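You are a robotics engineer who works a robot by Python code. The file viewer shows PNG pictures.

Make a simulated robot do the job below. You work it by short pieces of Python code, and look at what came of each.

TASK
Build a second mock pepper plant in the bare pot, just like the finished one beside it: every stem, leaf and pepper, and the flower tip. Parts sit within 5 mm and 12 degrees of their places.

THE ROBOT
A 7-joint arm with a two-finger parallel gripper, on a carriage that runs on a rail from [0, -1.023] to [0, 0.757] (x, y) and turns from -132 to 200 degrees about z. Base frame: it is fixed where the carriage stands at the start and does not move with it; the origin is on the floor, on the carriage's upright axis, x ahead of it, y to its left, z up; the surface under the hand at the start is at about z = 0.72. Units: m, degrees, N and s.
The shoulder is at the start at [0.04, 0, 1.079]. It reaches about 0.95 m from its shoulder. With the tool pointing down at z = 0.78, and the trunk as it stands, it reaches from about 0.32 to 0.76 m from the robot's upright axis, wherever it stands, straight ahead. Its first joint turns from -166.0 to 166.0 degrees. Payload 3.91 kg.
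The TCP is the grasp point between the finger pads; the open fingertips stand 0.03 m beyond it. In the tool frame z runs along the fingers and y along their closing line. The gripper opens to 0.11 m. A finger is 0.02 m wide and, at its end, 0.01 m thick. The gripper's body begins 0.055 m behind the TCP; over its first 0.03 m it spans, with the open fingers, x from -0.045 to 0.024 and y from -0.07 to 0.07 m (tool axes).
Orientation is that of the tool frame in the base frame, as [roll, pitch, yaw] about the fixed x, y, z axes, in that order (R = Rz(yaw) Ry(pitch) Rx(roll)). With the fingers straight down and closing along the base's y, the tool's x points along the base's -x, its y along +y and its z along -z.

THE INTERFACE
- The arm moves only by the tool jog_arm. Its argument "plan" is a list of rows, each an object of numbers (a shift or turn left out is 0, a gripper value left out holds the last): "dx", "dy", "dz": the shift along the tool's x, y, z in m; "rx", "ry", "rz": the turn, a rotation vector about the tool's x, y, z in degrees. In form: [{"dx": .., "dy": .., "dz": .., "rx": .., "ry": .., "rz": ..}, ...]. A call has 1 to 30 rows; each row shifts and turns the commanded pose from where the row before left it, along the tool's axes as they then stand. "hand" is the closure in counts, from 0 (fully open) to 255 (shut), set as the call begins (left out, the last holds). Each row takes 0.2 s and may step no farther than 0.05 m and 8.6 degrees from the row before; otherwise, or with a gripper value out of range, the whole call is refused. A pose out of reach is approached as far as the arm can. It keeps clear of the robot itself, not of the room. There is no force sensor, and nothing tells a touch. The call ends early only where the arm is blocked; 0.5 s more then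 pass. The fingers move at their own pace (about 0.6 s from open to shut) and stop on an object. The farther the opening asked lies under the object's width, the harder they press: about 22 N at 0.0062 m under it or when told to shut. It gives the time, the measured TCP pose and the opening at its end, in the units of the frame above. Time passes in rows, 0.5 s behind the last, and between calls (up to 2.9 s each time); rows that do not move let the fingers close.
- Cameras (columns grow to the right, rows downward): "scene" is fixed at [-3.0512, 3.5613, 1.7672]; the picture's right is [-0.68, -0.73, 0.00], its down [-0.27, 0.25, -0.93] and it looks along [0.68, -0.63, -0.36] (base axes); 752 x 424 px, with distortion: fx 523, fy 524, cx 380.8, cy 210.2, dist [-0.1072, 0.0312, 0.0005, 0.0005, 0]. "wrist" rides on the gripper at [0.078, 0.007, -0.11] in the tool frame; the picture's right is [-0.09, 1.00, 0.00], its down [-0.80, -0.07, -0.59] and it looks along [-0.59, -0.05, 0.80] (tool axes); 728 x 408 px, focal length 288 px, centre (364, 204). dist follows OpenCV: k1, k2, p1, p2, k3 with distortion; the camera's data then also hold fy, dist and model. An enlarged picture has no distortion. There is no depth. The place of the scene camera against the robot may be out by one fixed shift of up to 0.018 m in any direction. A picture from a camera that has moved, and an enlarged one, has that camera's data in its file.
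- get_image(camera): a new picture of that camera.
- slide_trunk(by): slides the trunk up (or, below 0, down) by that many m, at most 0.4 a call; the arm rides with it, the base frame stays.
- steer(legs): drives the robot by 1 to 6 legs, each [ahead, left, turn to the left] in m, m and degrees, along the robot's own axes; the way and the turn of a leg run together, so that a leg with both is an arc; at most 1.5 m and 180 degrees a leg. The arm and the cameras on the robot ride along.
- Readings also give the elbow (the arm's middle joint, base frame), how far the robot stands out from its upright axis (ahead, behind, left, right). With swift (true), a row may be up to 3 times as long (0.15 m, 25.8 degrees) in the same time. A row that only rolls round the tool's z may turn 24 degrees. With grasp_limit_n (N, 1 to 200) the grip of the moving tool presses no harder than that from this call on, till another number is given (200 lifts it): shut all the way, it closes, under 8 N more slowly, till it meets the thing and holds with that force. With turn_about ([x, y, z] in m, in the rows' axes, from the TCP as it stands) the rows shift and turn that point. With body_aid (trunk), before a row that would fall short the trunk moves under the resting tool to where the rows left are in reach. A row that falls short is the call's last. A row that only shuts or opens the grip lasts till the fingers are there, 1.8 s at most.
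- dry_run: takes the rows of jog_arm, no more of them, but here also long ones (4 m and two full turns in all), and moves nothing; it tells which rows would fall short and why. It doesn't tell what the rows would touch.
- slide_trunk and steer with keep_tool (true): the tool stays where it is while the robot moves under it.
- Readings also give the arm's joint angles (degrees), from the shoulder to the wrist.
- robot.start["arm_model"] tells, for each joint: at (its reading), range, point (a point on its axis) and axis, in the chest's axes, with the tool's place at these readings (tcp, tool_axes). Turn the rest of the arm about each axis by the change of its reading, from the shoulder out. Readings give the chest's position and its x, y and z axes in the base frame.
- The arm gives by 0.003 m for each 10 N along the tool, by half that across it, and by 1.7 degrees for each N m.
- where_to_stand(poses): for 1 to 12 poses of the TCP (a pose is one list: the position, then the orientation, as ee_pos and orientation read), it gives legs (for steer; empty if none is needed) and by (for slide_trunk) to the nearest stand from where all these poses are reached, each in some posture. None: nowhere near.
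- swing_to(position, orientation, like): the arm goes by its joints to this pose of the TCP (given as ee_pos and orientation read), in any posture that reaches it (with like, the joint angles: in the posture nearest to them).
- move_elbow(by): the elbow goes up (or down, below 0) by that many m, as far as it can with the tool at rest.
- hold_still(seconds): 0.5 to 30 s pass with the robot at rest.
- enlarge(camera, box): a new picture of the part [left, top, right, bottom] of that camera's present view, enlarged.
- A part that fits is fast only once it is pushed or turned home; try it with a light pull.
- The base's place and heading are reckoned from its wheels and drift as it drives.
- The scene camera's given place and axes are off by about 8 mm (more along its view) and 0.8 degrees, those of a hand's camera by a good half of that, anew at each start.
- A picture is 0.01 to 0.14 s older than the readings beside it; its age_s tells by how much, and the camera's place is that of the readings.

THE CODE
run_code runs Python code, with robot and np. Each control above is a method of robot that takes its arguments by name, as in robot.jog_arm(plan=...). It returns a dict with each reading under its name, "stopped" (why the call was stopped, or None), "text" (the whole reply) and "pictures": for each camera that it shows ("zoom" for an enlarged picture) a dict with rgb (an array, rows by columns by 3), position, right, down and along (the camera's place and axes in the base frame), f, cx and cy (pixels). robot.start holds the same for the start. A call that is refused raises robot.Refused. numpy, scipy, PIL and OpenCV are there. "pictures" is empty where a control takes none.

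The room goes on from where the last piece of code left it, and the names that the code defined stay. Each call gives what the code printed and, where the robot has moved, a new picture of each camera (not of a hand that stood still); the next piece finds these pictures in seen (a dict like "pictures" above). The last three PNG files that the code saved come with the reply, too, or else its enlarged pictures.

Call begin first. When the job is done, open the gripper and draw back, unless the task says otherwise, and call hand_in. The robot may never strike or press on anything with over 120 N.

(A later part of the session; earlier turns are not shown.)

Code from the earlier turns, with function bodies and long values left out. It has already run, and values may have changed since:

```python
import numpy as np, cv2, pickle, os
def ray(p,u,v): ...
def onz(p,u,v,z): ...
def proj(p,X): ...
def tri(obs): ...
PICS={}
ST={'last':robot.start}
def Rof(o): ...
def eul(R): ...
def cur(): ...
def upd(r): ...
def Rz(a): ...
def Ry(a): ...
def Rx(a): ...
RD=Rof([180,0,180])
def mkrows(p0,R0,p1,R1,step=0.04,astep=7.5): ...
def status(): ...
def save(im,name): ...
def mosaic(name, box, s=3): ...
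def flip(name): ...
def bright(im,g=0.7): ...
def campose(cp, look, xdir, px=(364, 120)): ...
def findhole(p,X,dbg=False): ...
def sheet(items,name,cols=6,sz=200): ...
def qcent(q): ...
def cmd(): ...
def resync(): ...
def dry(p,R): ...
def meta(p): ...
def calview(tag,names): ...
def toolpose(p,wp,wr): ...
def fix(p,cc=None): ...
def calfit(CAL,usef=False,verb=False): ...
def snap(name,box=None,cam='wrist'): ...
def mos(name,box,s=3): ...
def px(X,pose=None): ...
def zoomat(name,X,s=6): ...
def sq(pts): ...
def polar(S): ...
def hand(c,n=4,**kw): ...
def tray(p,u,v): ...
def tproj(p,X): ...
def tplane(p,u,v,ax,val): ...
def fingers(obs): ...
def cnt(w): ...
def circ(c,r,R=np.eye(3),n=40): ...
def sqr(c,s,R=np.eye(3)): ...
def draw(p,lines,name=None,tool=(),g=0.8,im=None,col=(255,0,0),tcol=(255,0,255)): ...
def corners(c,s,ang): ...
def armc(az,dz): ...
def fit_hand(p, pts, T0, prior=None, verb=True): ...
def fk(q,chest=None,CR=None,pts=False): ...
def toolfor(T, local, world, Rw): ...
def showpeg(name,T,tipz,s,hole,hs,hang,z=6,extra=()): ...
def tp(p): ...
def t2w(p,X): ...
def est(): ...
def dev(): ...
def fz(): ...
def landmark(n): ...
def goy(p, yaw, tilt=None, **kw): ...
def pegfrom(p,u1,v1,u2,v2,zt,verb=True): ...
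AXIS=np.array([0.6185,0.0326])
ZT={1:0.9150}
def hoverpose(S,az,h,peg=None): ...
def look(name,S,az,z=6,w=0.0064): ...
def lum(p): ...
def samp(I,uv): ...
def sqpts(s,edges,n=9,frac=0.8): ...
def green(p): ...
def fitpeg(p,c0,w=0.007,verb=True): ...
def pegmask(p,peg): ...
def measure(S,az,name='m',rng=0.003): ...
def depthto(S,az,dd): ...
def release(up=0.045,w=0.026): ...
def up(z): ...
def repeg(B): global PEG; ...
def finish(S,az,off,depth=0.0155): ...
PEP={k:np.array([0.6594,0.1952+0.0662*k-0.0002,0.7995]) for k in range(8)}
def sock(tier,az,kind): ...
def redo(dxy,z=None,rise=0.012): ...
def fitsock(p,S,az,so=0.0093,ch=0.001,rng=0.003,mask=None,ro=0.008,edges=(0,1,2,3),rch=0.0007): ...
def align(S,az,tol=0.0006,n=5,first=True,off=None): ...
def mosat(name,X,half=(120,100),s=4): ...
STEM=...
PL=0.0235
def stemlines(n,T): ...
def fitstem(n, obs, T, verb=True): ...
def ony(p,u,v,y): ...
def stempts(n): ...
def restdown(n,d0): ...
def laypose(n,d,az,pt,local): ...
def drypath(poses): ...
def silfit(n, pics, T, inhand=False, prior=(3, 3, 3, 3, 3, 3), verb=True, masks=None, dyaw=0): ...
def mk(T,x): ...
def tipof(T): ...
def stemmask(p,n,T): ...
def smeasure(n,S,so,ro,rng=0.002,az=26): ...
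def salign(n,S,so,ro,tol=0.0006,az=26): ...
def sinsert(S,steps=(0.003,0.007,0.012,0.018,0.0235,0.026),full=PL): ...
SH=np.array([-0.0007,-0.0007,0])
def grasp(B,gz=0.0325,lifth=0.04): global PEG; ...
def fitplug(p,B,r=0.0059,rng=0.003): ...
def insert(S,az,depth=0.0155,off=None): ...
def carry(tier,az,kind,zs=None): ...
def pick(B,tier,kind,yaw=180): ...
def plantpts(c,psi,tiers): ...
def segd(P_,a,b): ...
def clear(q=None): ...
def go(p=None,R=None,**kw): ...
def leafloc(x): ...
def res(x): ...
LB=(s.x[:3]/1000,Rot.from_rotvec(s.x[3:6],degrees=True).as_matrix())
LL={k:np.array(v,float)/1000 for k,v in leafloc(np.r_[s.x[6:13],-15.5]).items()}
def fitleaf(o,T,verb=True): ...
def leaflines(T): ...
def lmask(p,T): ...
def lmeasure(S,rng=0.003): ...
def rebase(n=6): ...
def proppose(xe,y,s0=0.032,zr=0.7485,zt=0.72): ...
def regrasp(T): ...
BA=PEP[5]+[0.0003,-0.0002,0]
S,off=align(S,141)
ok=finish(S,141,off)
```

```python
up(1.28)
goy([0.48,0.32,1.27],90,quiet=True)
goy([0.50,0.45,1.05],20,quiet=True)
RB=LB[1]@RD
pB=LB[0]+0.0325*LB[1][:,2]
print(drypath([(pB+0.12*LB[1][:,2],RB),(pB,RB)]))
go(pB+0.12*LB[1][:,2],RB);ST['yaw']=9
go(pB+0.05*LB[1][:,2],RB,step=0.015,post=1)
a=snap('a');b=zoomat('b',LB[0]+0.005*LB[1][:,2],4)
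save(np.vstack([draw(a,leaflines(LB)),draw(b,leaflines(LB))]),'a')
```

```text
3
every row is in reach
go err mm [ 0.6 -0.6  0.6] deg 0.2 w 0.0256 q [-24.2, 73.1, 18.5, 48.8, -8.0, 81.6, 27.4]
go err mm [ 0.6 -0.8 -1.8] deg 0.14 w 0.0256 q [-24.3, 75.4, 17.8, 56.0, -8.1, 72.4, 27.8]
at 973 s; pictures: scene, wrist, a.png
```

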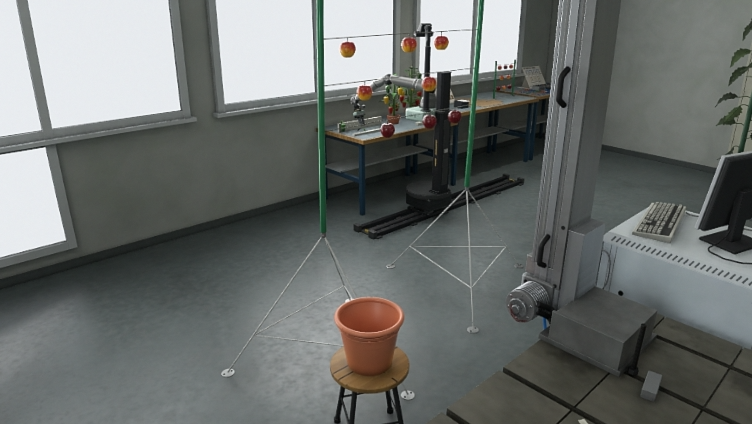

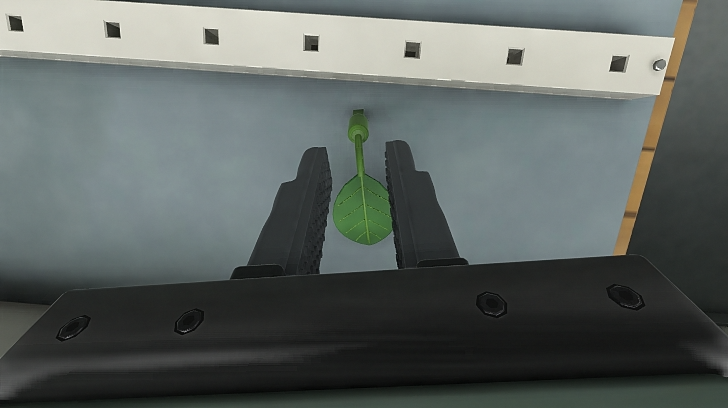

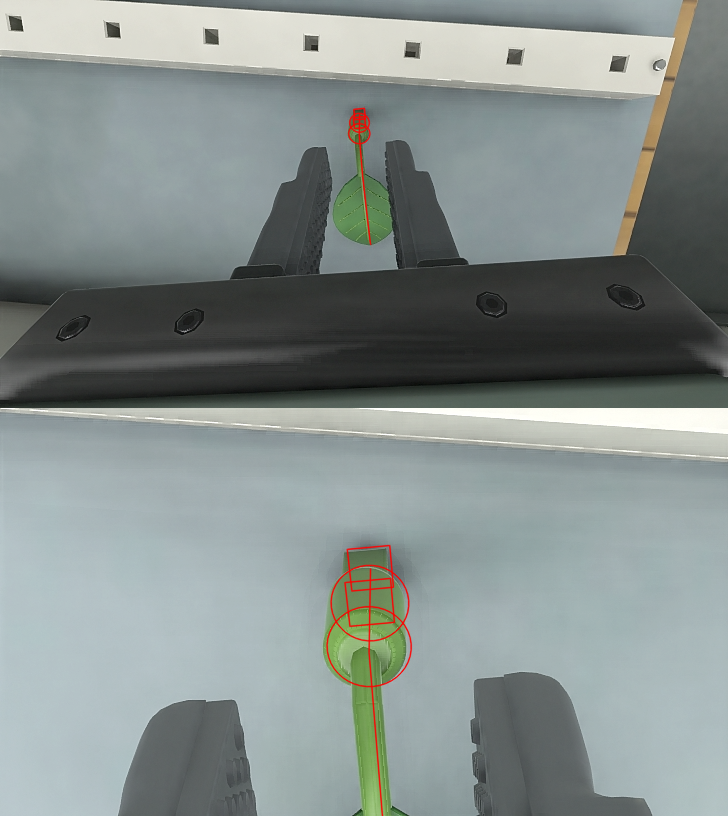

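```python
zb=LB[1][:,2]
go(pB+RB@[0,-0.0003,0]+0.0008*zb,RB,step=0.01,post=1);print(dev())
pre=snap('pre',[300,115,421,183]);im0=draw(pre,leaflines(LB)[:3])
hand(cnt(0.016),3);w=hand(255,5);print('w',w)
post=snap('post',[300,115,421,183])
go(cmd()[0]+[0,0,0.04],step=0.008,post=1)
lift=snap('lift',[300,115,421,183])
t_,R_=tp(post);zt=(R_.T@(LB[0]-t_))[2]+0.0155;print('zt',zt,R_.T@(LB[0]-t_))
PEG,tw,sc=fitpeg(lift,np.array([0,0,zt]))
save(np.hstack([x[:,190:540] for x in(im0,bright(pre,.7),bright(post,.7),draw(lift,[],tool=[sqr(PEG,0.007),circ(PEG-[0,0,0.016],0.006),circ(PEG-[0,0,0.033],0.006)]))]),'pk')
```

```text
go err mm [ 0.7  0.4 -0. ] deg 0.1 w 0.0256 q [-24.7, 77.9, 17.2, 59.0, -8.3, 66.8, 28.0]
[ 0.8 -0.4 -0.1]
w 0.0108
go err mm [ 0.9 -0.5 -0.4] deg 0.07 w 0.0108 q [-23.5, 73.3, 18.9, 62.4, -9.2, 68.3, 29.3]
zt 0.04819395372935667 [0.0005 0.0001 0.0327]
peg [-0.29 -0.17 48.19] twist -1.1 score 0.61
at 978 s; pictures: scene, wrist, pk.png
```

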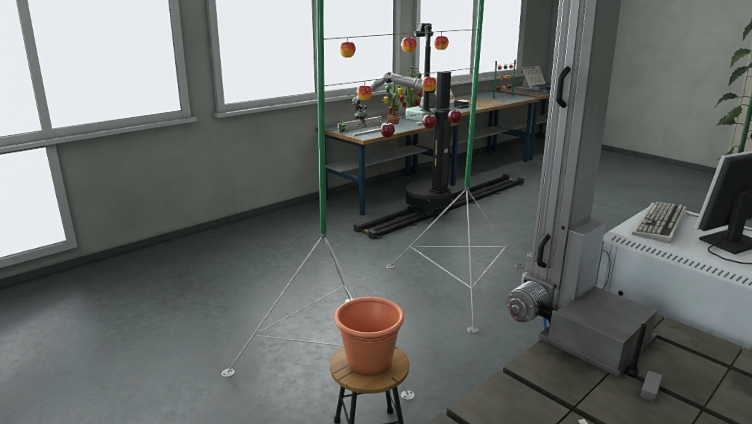

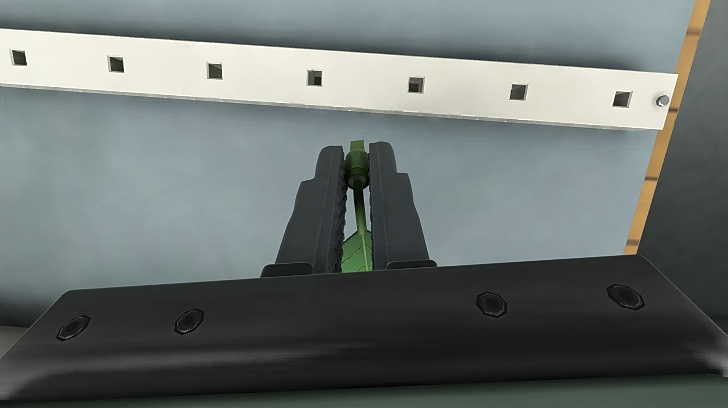

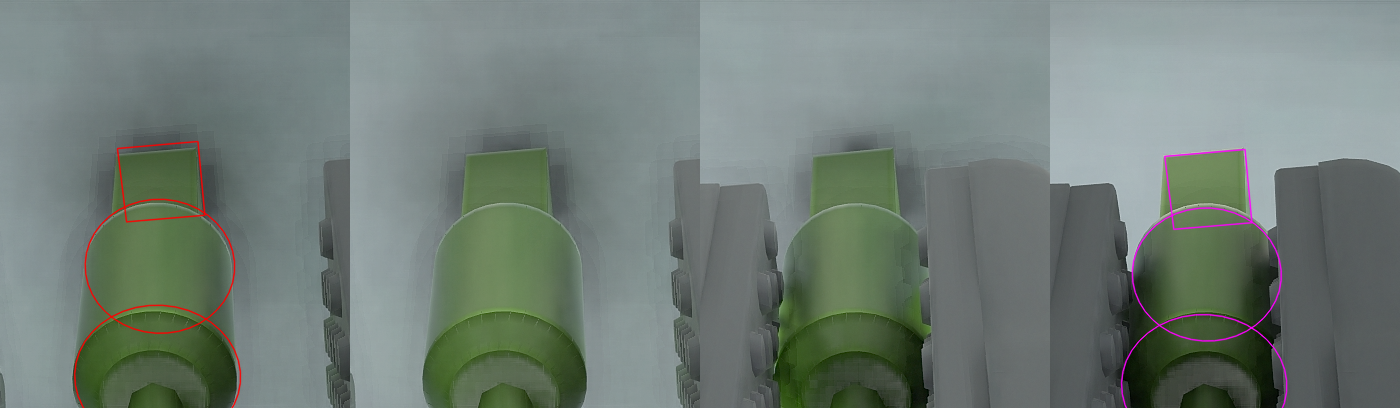

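```python
go(cmd()[0]+[0,0,0.08],quiet=True)
goy([0.50,0.48,0.99],5,quiet=True)
print(LL)
S=carry(4,-39,'L',zs=1.285);S,off=align(S,-39);print(clear())
```

```text
{'top': array([0.    , 0.    , 0.0193]), 'stalk': array([0.0197, 0.    , 0.0305]), 'tip': array([0.0845, 0.    , 0.021 ]), 'vein': array([0.0789, 0.    , 0.0247]), 'pbl': array([-0.0035, -0.0035, -0.0155]), 'pbr': array([-0.0035,  0.0035, -0.0155]), 'pfl': array([ 0.0035, -0.0035, -0.0155]), 'pfr': array([ 0.0035,  0.0035, -0.0155])}
4
t 987.4 pos [0.6578, 0.0024, 1.2602] ori [179.9, 0.1, 141.0] w 0.0108 q [14.9, 42.9, -1.3, 40.8, 1.0, 96.4, 23.4] base [-0.0024, 0.1688, -0.0] stopped None
peg [-0.25 -0.24 48.19] twist 1.2 score 0.49
sock-pred [ 0.09 -0.53] az -37.8 score 0.49 sock-peg [  0.65  -0.58 -14.81]
sock-pred [0.43 0.09] az -38.1 score 0.4 sock-peg [ 0.17  0.06 -2.85]
{'upper': np.float64(0.218), 'fore': np.float64(0.152), 'wrist': np.float64(0.063), 'elbow': array([0.31, 0.1 , 1.39])}
at 990 s; pictures: scene, wrist, al.png
```

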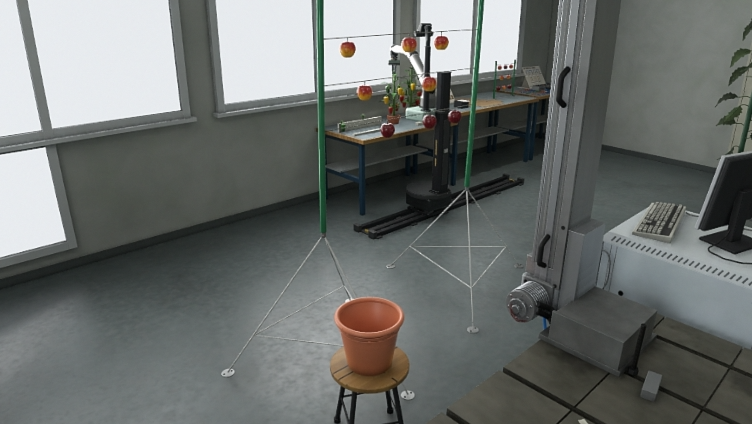

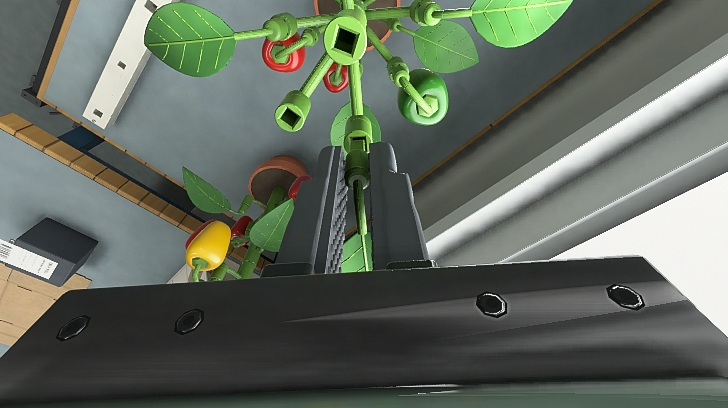

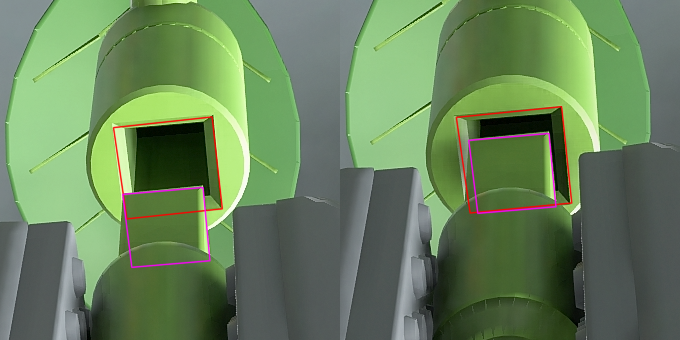

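```python
ok=finish(S,-39,off);print(ok)
```

```text
cmd depth 3.0 real 2.7 dev [-0.2 -0.6  0.7]
cmd depth 7.0 real 7.0 dev [-0.4 -0.6  0.4]
cmd depth 12.0 real 12.6 dev [-1.3 -0.7 -0.2]
cmd depth 16.0 real 15.4 dev [-0.1 -1.   1. ]
cmd depth 17.5 real 15.9 dev [-0.  -1.1  2. ]
cmd depth 19.0 real 16.3 dev [ 0.2 -0.8  3.1]
True
at 997 s; pictures: scene, wrist, fin.png
```

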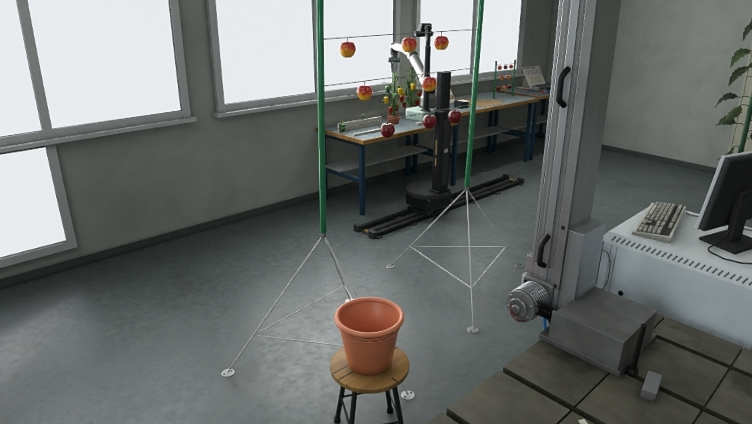

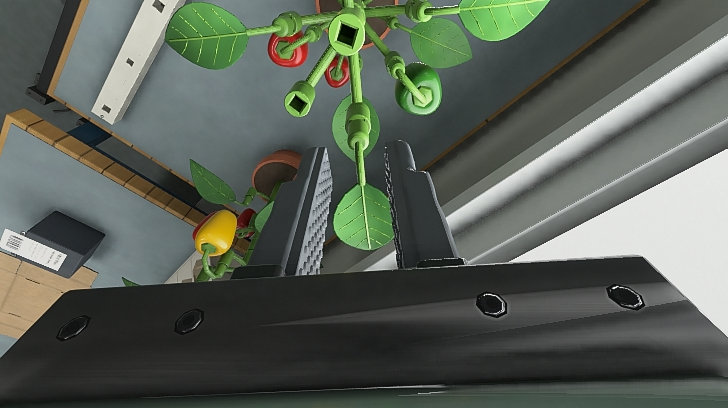

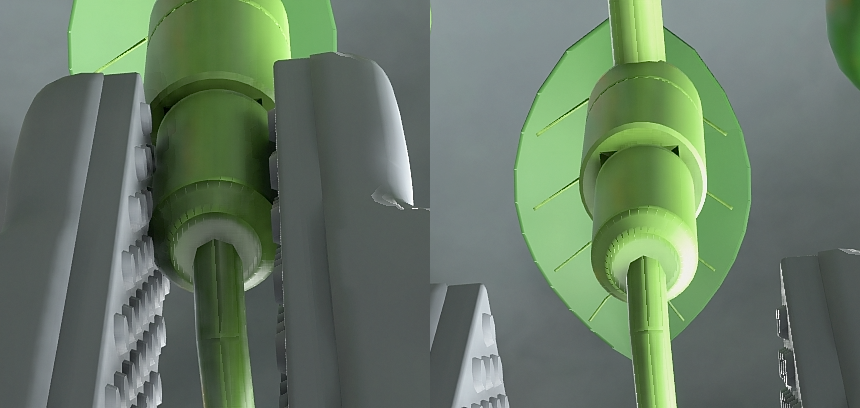

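```python
up(1.285)
goy([0.46,0.25,1.285],60,quiet=True)
hand(cnt(0.028),1)
goy([0.45,0.30,1.05],150,quiet=True);print(clear())
r=upd(robot.steer(legs=[[0,0.2,0]]));rebase();status()
B=PEP[7]+SH*0.5
print(drypath([(np.r_[B[:2],0.94],Rz(180)@RD),(B+[0,0,0.03],Rz(180)@RD)]))
goy([0.52,0.6,1.0],180,quiet=True)
goy(np.r_[B[:2],0.94],180)
a=snap('a');b=zoomat('b',B,4);save(np.vstack([draw(x,[circ(B+[0,0,0.0012],0.006),sqr(B,0.0093)]) for x in (a,b)]),'a')
```

```text
{'upper': np.float64(0.341), 'fore': np.float64(0.149), 'wrist': np.float64(0.141), 'elbow': array([0.2 , 0.17, 1.48])}
rebased [0.4515 0.502  1.0494] [179.9333   0.1167 -30.1667] [0.5502 0.3678 0.3168]
t 1016.7 pos [0.4508, 0.5027, 1.0485] ori [179.6, 0.0, -30.2] w 0.0273 q [8.8, 20.3, 31.0, 117.5, -14.7, 46.2, -118.6] base [0.0019, 0.3679, 0.3] stopped None
3
every row is in reach
go err mm [-0.4 -1.4 -2.2] deg 0.14 w 0.0273 q [-10.6, 63.8, 30.4, 59.2, -30.6, 63.9, -140.2]
at 1020 s; pictures: scene, wrist, a.png
```

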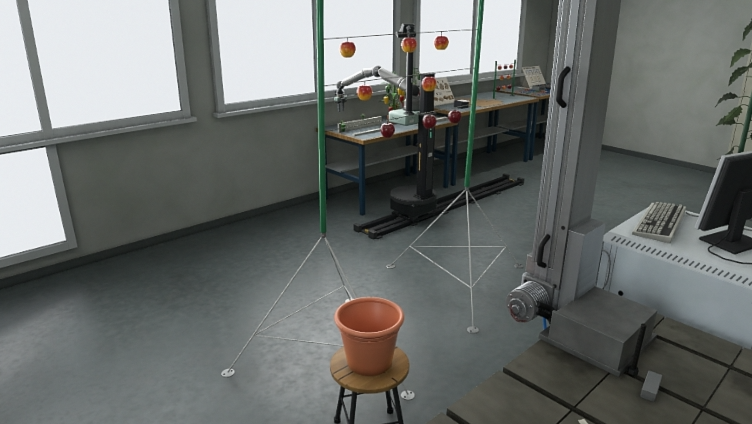

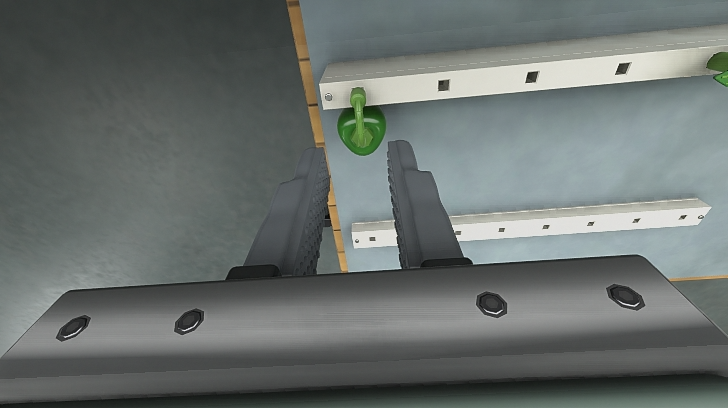

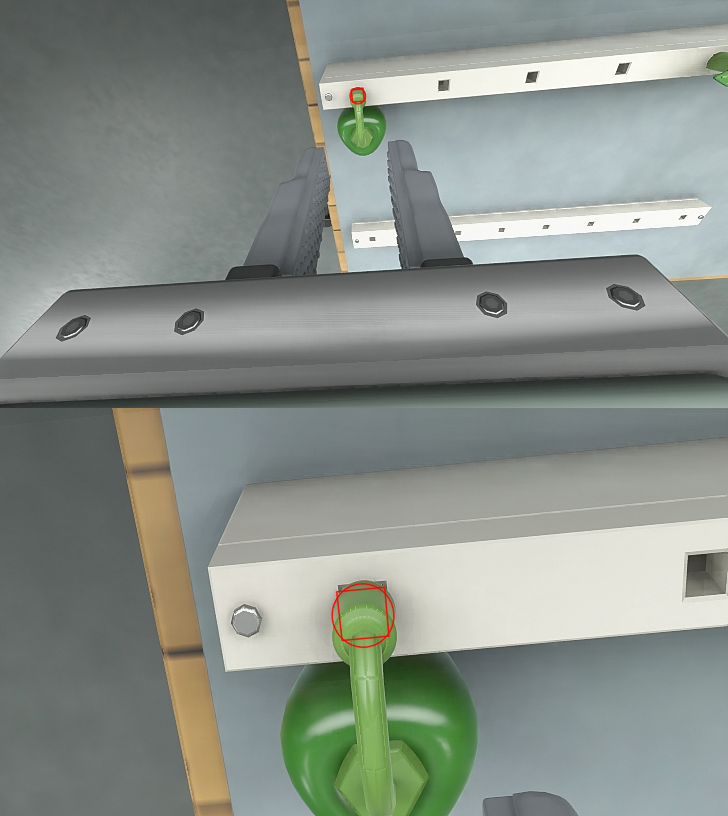

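```python
grasp(B+[0.0006,0,0])
```

```text
plug-pred [ 0.3 -0.7  0. ] score 0.63 plug-tool [  0.7  -0.2 -60.1]
at grasp [-0.6 -0.9 -0.6]
w 0.0108
lifting [-0.6 -0.7 -0. ]
lifted [-1.4 -1.  -0.1] 0.0108
peg [ 0.65 -0.31 47.13] twist -0.2 score 0.7
at 1028 s; pictures: scene, wrist, pk.png
```

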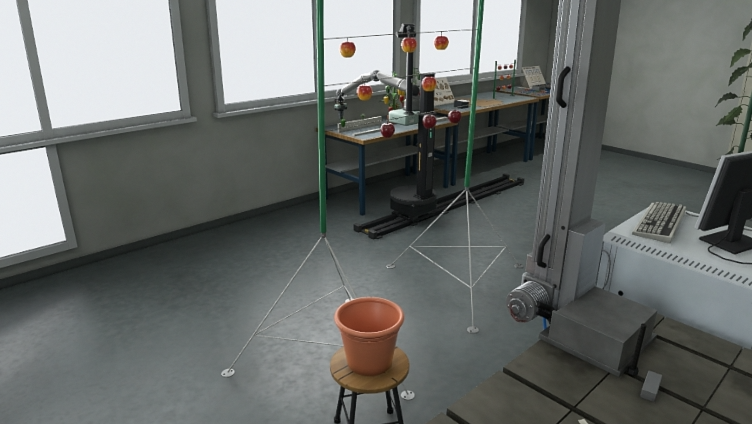

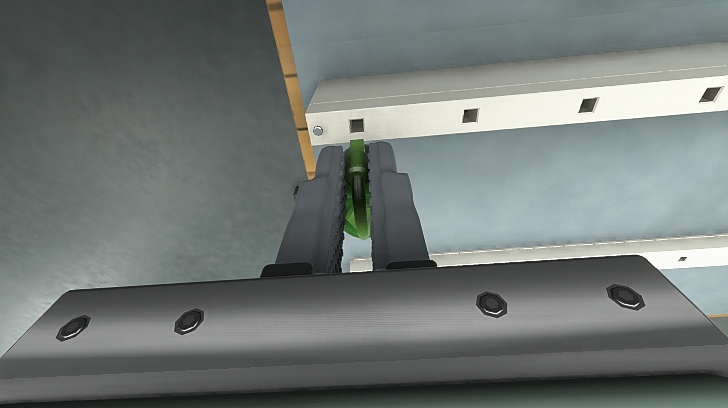

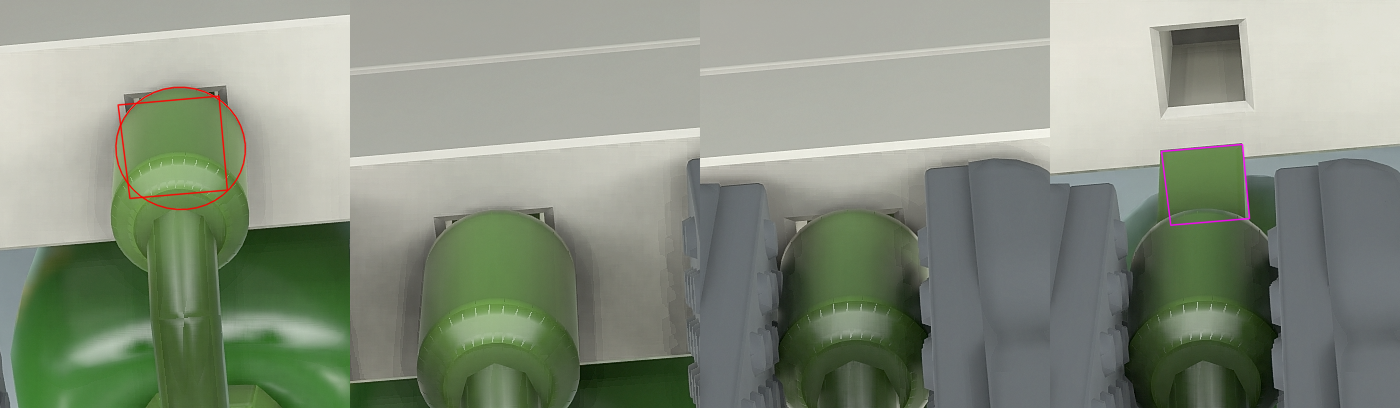

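```python
up(0.99)
go([0.48,0.56,1.20],quiet=True)
goy([0.42,0.50,1.285],-84,quiet=True);print(clear())
r=upd(robot.steer(legs=[[0,-0.28,0]]));rebase();status();print(clear())
az=-84;S=sock(4,az,'P');R=Rz(az)@RD
hp=hoverpose(S,az,0)
print(drypath([([0.42,-0.02,1.29],R),([0.52,-0.04,1.29],R),(np.r_[hp[:2],1.29],R),(hoverpose(S,az,-0.016),R)]))
go([0.42,-0.03,1.29],R);print(clear())
a=snap('a');save(bright(a,.8),'a')
```

```text
{'upper': np.float64(0.461), 'fore': np.float64(0.437), 'wrist': np.float64(0.382), 'elbow': array([0.08, 0.38, 1.51])}
rebased [0.4195 0.2194 1.2867] [179.8667  -0.15    96.3167] [0.3384 0.244  0.2206]
t 1052.6 pos [0.4187, 0.2194, 1.2863] ori [179.7, -0.1, 96.4] w 0.0108 q [-2.5, 0.3, 16.5, 99.3, -0.1, 80.3, 102.9] base [0.0006, 0.0871, 0.2] stopped None
{'upper': np.float64(0.402), 'fore': np.float64(0.27), 'wrist': np.float64(0.181), 'elbow': array([0.08, 0.1 , 1.51])}
5
every row is in reach
go err mm [-2.2 -0.8  0.1] deg 0.3 w 0.0108 q [14.5, -0.2, -3.1, 99.2, -0.2, 81.1, 66.8]
{'upper': np.float64(0.403), 'fore': np.float64(0.268), 'wrist': np.float64(0.181), 'elbow': array([0.07, 0.08, 1.51])}
at 1054 s; pictures: scene, wrist, a.png
```

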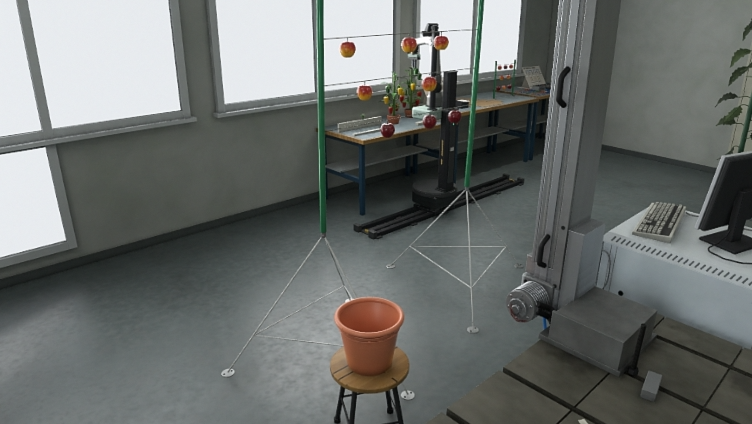

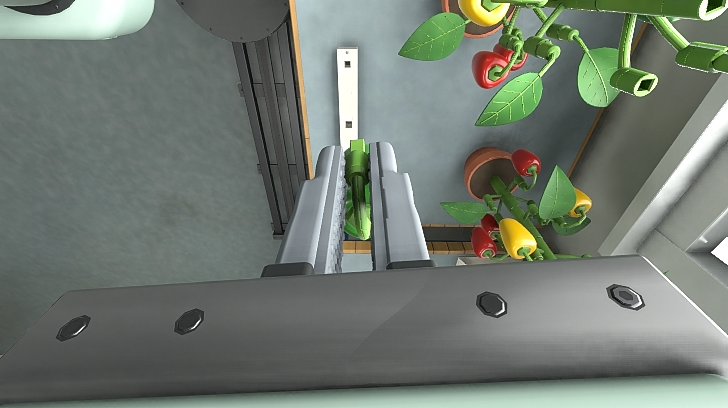

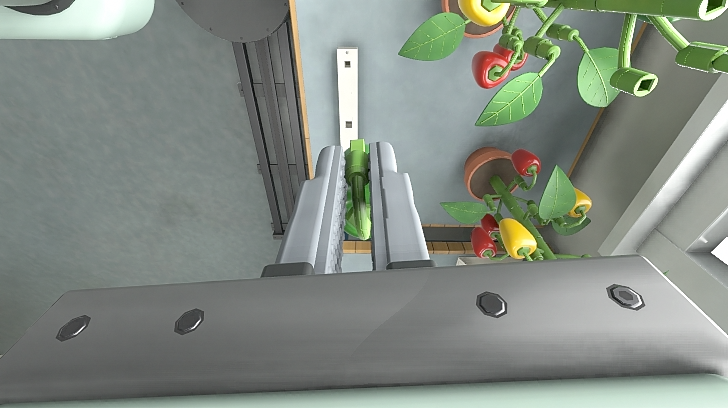

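```python
go([0.54,-0.035,1.29],R,quiet=True)
go(np.r_[hp[:2],1.29],R)
go(hoverpose(S,az,0.04),step=0.02,quiet=True);status()
p=snap('chk',[300,115,421,183]);fitpeg(p,PEG)
S,off=align(S,az);print(clear())
```

```text
go err mm [ 0.2  1.8 -1.4] deg 0.35 w 0.0108 q [9.5, 32.7, -1.5, 53.8, 0.6, 93.7, 73.5]
t 1057.3 pos [0.6234, -0.0183, 1.2505] ori [-179.8, 0.1, 95.8] w 0.0108 q [9.5, 31.7, -1.7, 61.5, 0.7, 87.0, 73.4] base [0.0007, 0.0871, 0.2] stopped None
peg [ 0.75 -0.17 47.13] twist 0.3 score 0.81
sock-pred [ 0.42 -0.56] az -83.8 score 0.64 sock-peg [  1.22  -0.49 -14.52]
sock-pred [-0.25 -0.6 ] az -83.8 score 0.54 sock-peg [ 0.38  0.09 -2.92]
{'upper': np.float64(0.276), 'fore': np.float64(0.159), 'wrist': np.float64(0.06), 'elbow': array([0.27, 0.05, 1.44])}
at 1060 s; pictures: scene, wrist, al.png
```

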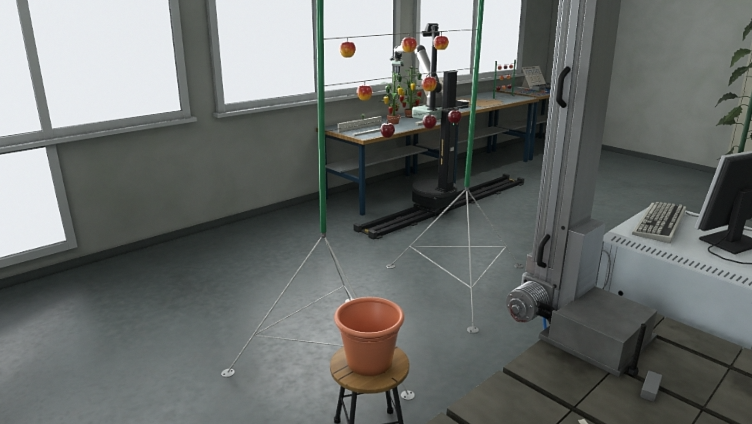

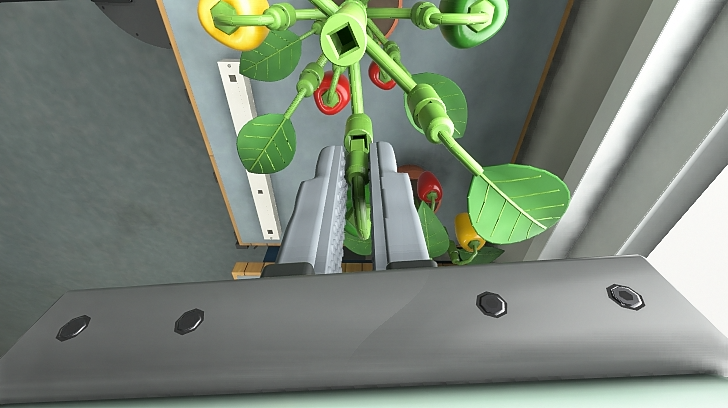

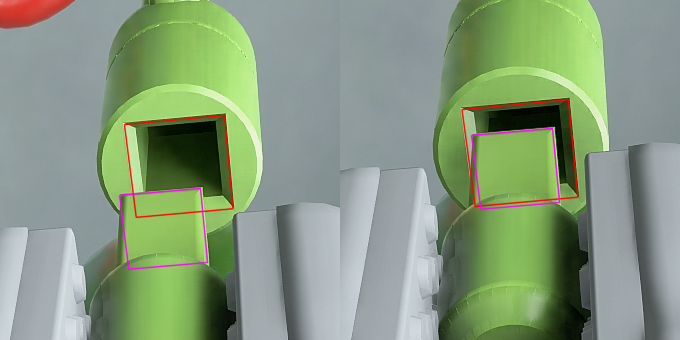

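```python
ok=insert(S,az);a=zoomat('seat',S+[0,0,0.008],5);print(ok)
if ok:
    go(cmd()[0]+[0,0,0.002],quiet=True);release(up=0.06,w=0.021);b=zoomat('rel',S+[0,0,0.008],5)
    save(np.hstack([bright(a,.8)[:,150:580],bright(b,.8)[:,150:580]]),'fin')
```

```text
cmd depth 3.0 real 3.7 dev [ 0.1 -0.8 -0.3]
cmd depth 7.0 real 7.0 dev [-0.8 -1.   0.4]
cmd depth 12.0 real 12.5 dev [-0.3 -0.3 -0.1]
cmd depth 16.0 real 17.1 dev [-0.4 -0.5 -0.7]
cmd depth 17.5 real 17.6 dev [-0.6 -1.   0.3]
cmd depth 19.0 real 17.7 dev [-0.5 -1.4  1.7]
True
at 1067 s; pictures: scene, wrist, fin.png
```

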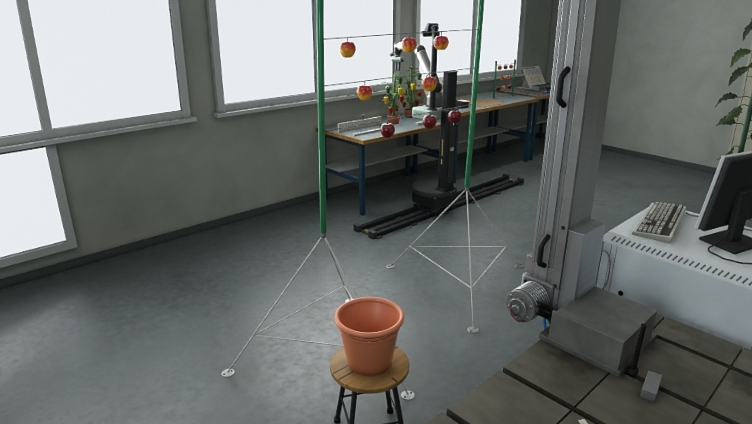

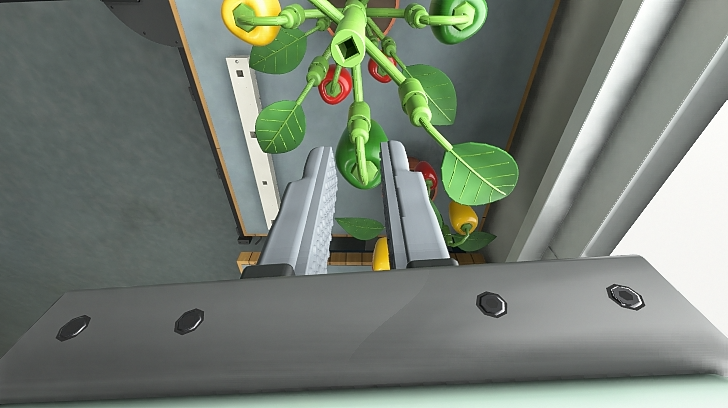

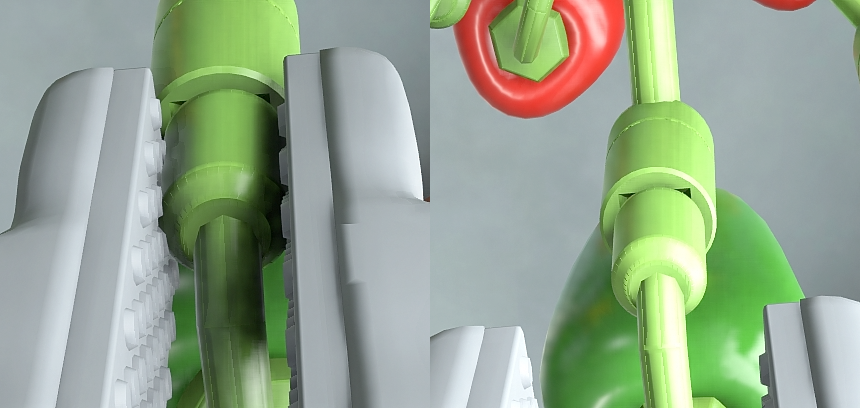

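```python
TS=np.r_[AXIS,ZT[4]]
up(1.29)
goy([0.60,0.01,1.275],-64,quiet=True)
p=zoomat('ts1',TS,6);r1=fitsock(p,TS,26,0.0093,ro=0.0085);print((r1[0]-TS)*1000,r1[1:])
im1=draw(p,[sqr(r1[0],0.0093,Rz(r1[1])),circ(r1[0],0.0085)])
# model tip from above
Rv=Rz(-60)@Ry(-25)@RD
print(eul(Rv),Rv[:,2])
print(drypath([([0.62,-0.15,1.33],Rv)]))
save(im1,'a')
```

```text
[-2.9062  0.5815  0.    ] (np.float64(24.672818536289384), np.float64(0.18095737402471557))
[180.  25. 120.] [ 0.2113 -0.366  -0.9063]
2
every row is in reach
at 1069 s; pictures: scene, wrist, a.png
```

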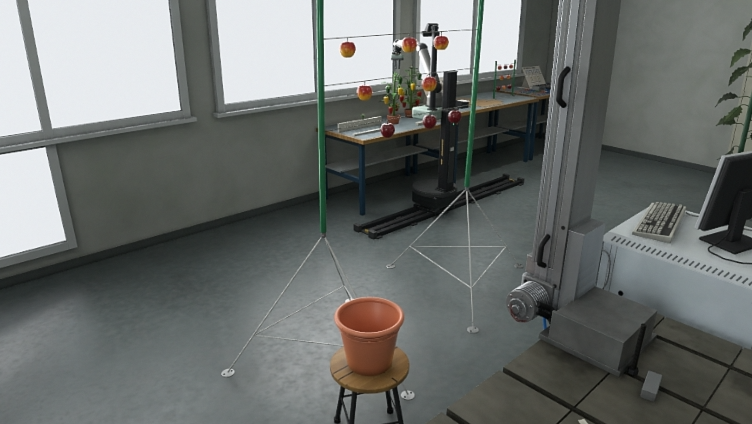

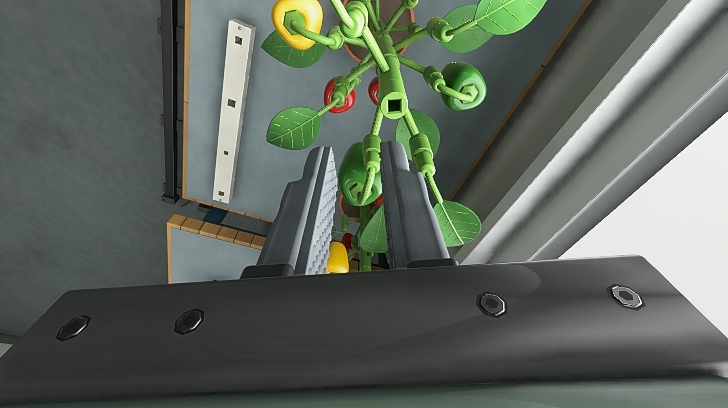

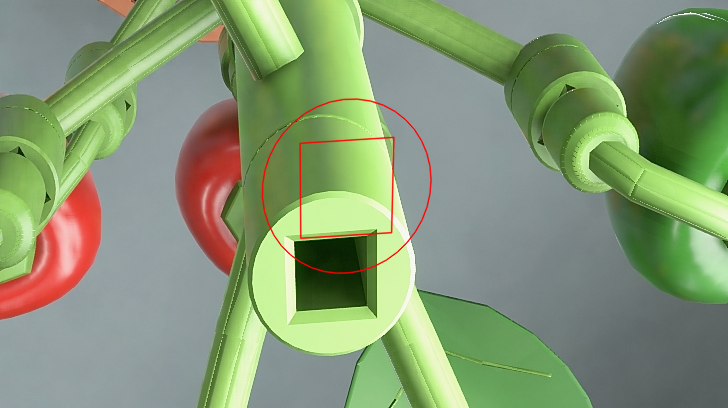

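```python
status();print(cmd()[0],dev(),px(TS))
p=PICS['ts1'];print(p['position'],p['f'],p['cx'],p['cy'],proj(p,TS),tp(p)[0],p.keys())
pa=zoomat('ts2',TS,4);ima=draw(pa,[sqr(TS,0.0093,Rz(26)),circ(TS,0.0085)])
goy([0.61,0.03,1.275],26,quiet=True);go(post=3,quiet=True)
pb=zoomat('ts3',TS,4);imb=draw(pb,[sqr(TS,0.0093,Rz(26)),circ(TS,0.0085)])
save(np.vstack([ima,imb]),'a')
```

```text
t 1069.2 pos [0.6015, 0.0093, 1.2748] ori [-179.8, 0.3, 116.4] w 0.0204 q [10.6, 26.9, 4.2, 65.4, -2.3, 87.8, 57.1] base [0.0007, 0.0871, 0.2] stopped None
[0.6   0.01  1.275] [ 1.6 -0.6 -0.3] [399.9063  94.8917]
[0.5786 0.0724 1.3659] 1729.4 151.0 864.0 [370.0797 204.8996] [0.6003 0.0097 1.2741] dict_keys(['position', 'right', 'down', 'along', 'f', 'cx', 'cy', 'age_s', 'rgb', 'tool', 'cmd', 'q', 'fk', 'w', 'tp', 'key', 'raw'])
at 1073 s; pictures: scene, wrist, a.png
```

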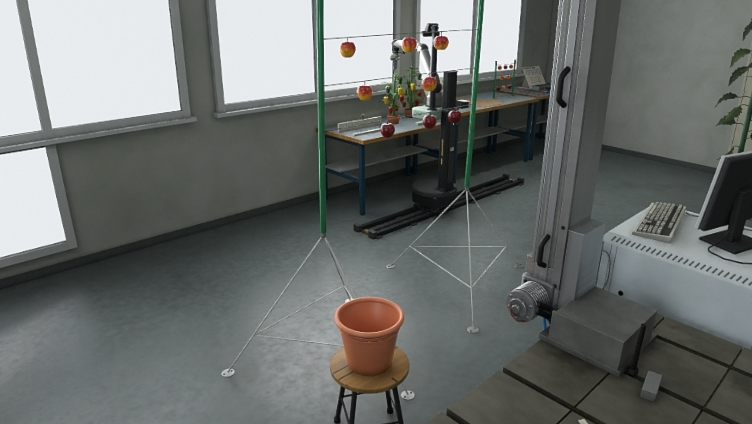

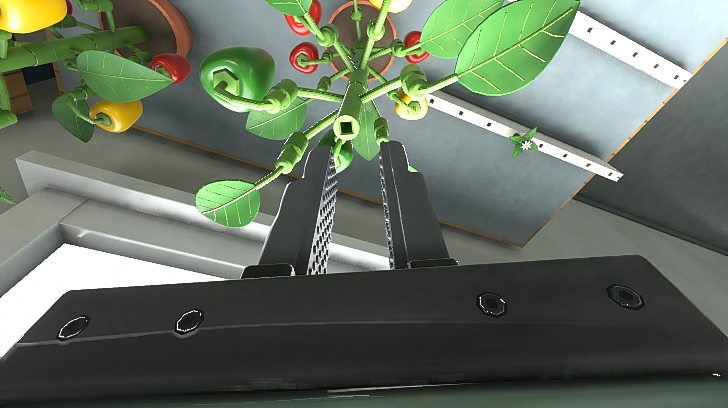

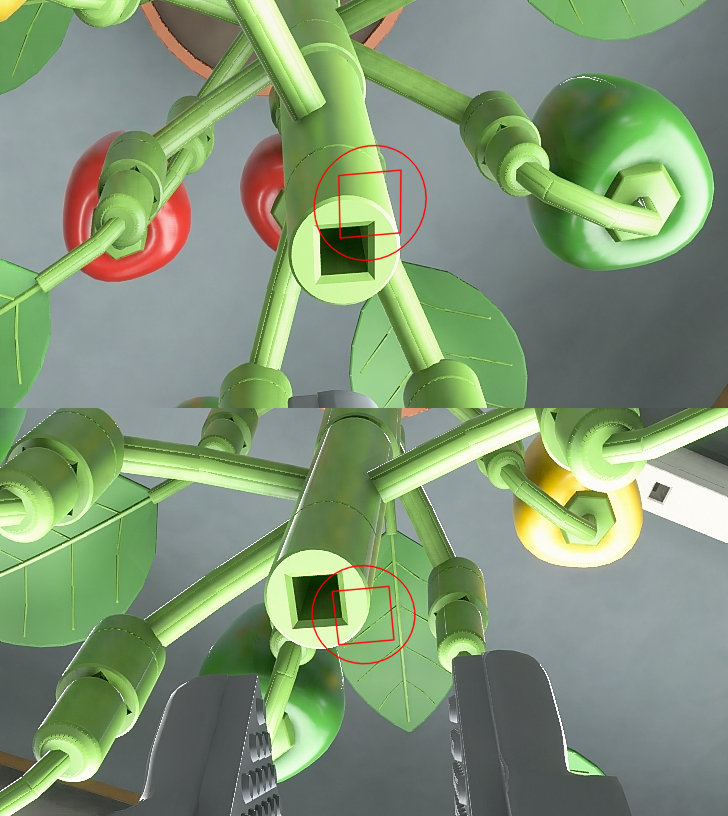

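```python
X=tri([(pa,344,249),(pb,317,190)]);print(X, TS)
print([k for k in PICS])
```

```text
(array([0.6182, 0.0246, 1.1845]), [0.4, 0.4]) [0.6185 0.0326 1.1852]
['s1', 's1a', 's1b', 's1c', 'm1', 'm2', 'm3', 'm4', 'r1', 't1', 't2', 'c0_L0', 'c0_L4', 'c1_L0', 'c1_L4', 'c2_L0', 'c2_L4', 'c3_L0', 'c4_L0', 'c5_L0', 'c5_L4', 'c6_L0', 'c7_L0', 'c7_L4', 'c8_L0', 'c8_L4', 'c9_L0', 'c9_L4', 'c10_L0', 'c10_L4', 'x', 'd0_L0', 'd0_L4', 'd1_L0', 'd1_L4', 'd2_L0', 'd2_L4', 'd3_L0', 'd3_L4', 'd4_L0', 'd4_L4', 'd5_L0', 'd5_L4', 'd6_L0', 'd6_L4', 'd7_L0', 'd7_L4', 'd8_L0', 'd9_L0', 'd10_L0', 'd10_L4', 'd11_L0', 'd12_L0', 'd12_L4', 'd13_L0', 'd13_L4', 'pot1', 'pot2', 'sc1', 'sc2', 'sd1', 'sd2', 'sl1', 'f128', 'f240', 'f255', 'pre', 'post', 'lift', 'a', 'b', 'seat', 'seat2', 't1a', 't1b', 'lm', 'pr1', 'pr2', 'm', 'pk0', 'rel', 'chk', 't1done', 'u1', 'u2', 'u3', 'u4', 'v1', 'v2', 't2top', 'w1', 't3top', 'lb1', 'lb2', 'lb3', 'la1', 'la2', 'la3', 'y1', 'y2', 'y3', 'v1b', 't4top', 'ts1', 'ts2', 'ts3']
at 1073 s; pictures: none, as the robot has not moved
```

```python
for k in ['m1','m2','m3','m4','t1a','t1b','t1done','u1','u2','u3','u4','v1','v2','t2top','w1','t3top','y1','y2','y3','v1b','t4top','lm']:
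    p=PICS[k]
    try: print(k,p['rgb'].shape,p['position'].round(3),np.round(p['along'],2),'tool',p['tool'][0].round(3),eul(p['tool'][1]).round(0),p['q'])
    except Exception as e: print(k,e)
print(STEM,PL)
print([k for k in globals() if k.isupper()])
```

```text
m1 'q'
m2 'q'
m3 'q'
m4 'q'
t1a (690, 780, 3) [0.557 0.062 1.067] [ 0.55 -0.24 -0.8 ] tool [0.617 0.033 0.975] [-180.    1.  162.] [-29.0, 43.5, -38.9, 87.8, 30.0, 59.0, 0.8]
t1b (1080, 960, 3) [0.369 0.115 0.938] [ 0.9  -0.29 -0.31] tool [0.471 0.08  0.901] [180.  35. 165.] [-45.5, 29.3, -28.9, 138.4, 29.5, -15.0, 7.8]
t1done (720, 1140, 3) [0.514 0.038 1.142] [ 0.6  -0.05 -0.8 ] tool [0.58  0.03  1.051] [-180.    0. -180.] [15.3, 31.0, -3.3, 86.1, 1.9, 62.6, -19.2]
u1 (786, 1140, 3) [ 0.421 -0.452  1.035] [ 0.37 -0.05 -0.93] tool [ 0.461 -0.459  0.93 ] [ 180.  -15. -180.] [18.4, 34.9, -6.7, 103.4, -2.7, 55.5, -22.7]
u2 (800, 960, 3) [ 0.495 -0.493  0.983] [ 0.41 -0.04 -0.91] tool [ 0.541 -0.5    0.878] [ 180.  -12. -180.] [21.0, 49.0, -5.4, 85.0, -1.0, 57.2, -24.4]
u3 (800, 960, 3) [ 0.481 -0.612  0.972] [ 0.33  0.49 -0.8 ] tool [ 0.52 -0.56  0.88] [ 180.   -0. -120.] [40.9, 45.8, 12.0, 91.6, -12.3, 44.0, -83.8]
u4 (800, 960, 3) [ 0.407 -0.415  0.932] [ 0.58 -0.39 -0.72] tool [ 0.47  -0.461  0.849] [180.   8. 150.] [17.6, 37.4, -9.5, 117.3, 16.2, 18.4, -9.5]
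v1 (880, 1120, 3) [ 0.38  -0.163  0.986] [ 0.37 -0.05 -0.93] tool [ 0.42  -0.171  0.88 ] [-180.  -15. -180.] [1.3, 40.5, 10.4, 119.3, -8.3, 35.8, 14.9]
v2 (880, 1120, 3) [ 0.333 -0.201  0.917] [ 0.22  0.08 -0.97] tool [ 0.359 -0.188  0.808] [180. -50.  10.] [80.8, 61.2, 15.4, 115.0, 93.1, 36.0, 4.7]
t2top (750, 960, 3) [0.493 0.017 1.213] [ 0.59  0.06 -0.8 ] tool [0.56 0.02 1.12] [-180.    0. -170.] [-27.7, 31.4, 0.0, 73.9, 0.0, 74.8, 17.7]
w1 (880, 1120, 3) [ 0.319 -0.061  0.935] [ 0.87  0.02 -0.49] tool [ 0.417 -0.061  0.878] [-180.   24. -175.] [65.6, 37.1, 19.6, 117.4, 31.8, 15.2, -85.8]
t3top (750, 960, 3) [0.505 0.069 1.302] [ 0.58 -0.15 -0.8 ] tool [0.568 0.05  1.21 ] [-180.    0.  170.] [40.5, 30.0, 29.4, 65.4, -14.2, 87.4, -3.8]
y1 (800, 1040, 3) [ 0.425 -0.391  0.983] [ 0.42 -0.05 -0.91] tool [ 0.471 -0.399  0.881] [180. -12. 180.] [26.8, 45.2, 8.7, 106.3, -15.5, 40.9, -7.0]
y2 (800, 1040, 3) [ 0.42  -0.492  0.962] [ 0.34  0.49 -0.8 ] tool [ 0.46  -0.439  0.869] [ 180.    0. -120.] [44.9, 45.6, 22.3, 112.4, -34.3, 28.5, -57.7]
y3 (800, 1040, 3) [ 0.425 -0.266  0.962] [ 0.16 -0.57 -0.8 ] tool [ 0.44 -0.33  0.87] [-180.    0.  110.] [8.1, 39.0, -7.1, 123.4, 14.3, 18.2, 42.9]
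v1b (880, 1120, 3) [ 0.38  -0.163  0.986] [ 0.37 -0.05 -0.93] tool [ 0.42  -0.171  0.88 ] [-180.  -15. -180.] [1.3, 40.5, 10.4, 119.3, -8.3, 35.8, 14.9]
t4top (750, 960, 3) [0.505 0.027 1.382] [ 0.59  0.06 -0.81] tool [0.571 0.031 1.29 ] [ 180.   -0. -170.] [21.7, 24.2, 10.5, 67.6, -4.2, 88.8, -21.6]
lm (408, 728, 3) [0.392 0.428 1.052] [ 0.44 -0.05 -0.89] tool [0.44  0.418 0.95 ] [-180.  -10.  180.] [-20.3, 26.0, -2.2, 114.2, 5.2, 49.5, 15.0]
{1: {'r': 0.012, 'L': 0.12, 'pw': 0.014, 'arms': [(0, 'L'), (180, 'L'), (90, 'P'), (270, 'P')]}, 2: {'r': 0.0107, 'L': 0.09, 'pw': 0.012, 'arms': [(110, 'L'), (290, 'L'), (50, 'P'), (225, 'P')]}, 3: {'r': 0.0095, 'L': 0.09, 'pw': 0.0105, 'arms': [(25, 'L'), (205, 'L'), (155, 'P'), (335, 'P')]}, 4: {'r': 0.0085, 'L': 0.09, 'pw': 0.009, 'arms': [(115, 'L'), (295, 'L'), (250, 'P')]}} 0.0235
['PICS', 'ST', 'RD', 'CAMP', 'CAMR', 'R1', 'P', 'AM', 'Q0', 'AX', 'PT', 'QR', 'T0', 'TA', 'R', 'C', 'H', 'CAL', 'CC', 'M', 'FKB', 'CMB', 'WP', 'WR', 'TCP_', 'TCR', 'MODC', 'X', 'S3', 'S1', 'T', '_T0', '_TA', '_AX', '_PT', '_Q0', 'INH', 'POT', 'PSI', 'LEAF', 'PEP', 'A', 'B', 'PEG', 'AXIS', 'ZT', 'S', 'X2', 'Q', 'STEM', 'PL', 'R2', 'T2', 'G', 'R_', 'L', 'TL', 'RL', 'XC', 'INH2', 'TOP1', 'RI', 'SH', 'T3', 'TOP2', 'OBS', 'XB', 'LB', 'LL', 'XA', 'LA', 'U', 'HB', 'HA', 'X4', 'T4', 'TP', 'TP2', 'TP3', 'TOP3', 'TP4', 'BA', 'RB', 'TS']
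at 1073 s; pictures: none, as the robot has not moved
```

```python
up(1.30)
Rv=Rz(0)@Ry(-25)@RD
print(drypath([([0.46,0.03,1.30],Rz(0)@RD),([0.43,0.033,1.25],Rv)]))
goy([0.46,0.03,1.30],0,quiet=True);hand(0,3)
go([0.43,0.033,1.25],Rv,post=2);print(clear())
p=mos('lean1',[250,0,490,260],4)
def axl(c,z0=0.78,z1=1.25): return [np.array([np.r_[c,z0],np.r_[c,z1]])]
save(draw(p,axl(AXIS)+[circ(np.r_[AXIS,ZT[k]],STEM[k]['r']) for k in (1,2,3,4)]),'a')
```

```text
3
every row is in reach
go err mm [-0.3  1.3  0.2] deg 0.14 w 0.1099 q [23.0, -12.7, 10.6, 120.6, 9.9, 47.9, -17.3]
{'upper': np.float64(0.413), 'fore': np.float64(0.241), 'wrist': np.float64(0.143), 'elbow': array([-0.  ,  0.11,  1.51])}
at 1077 s; pictures: scene, wrist, a.png
```

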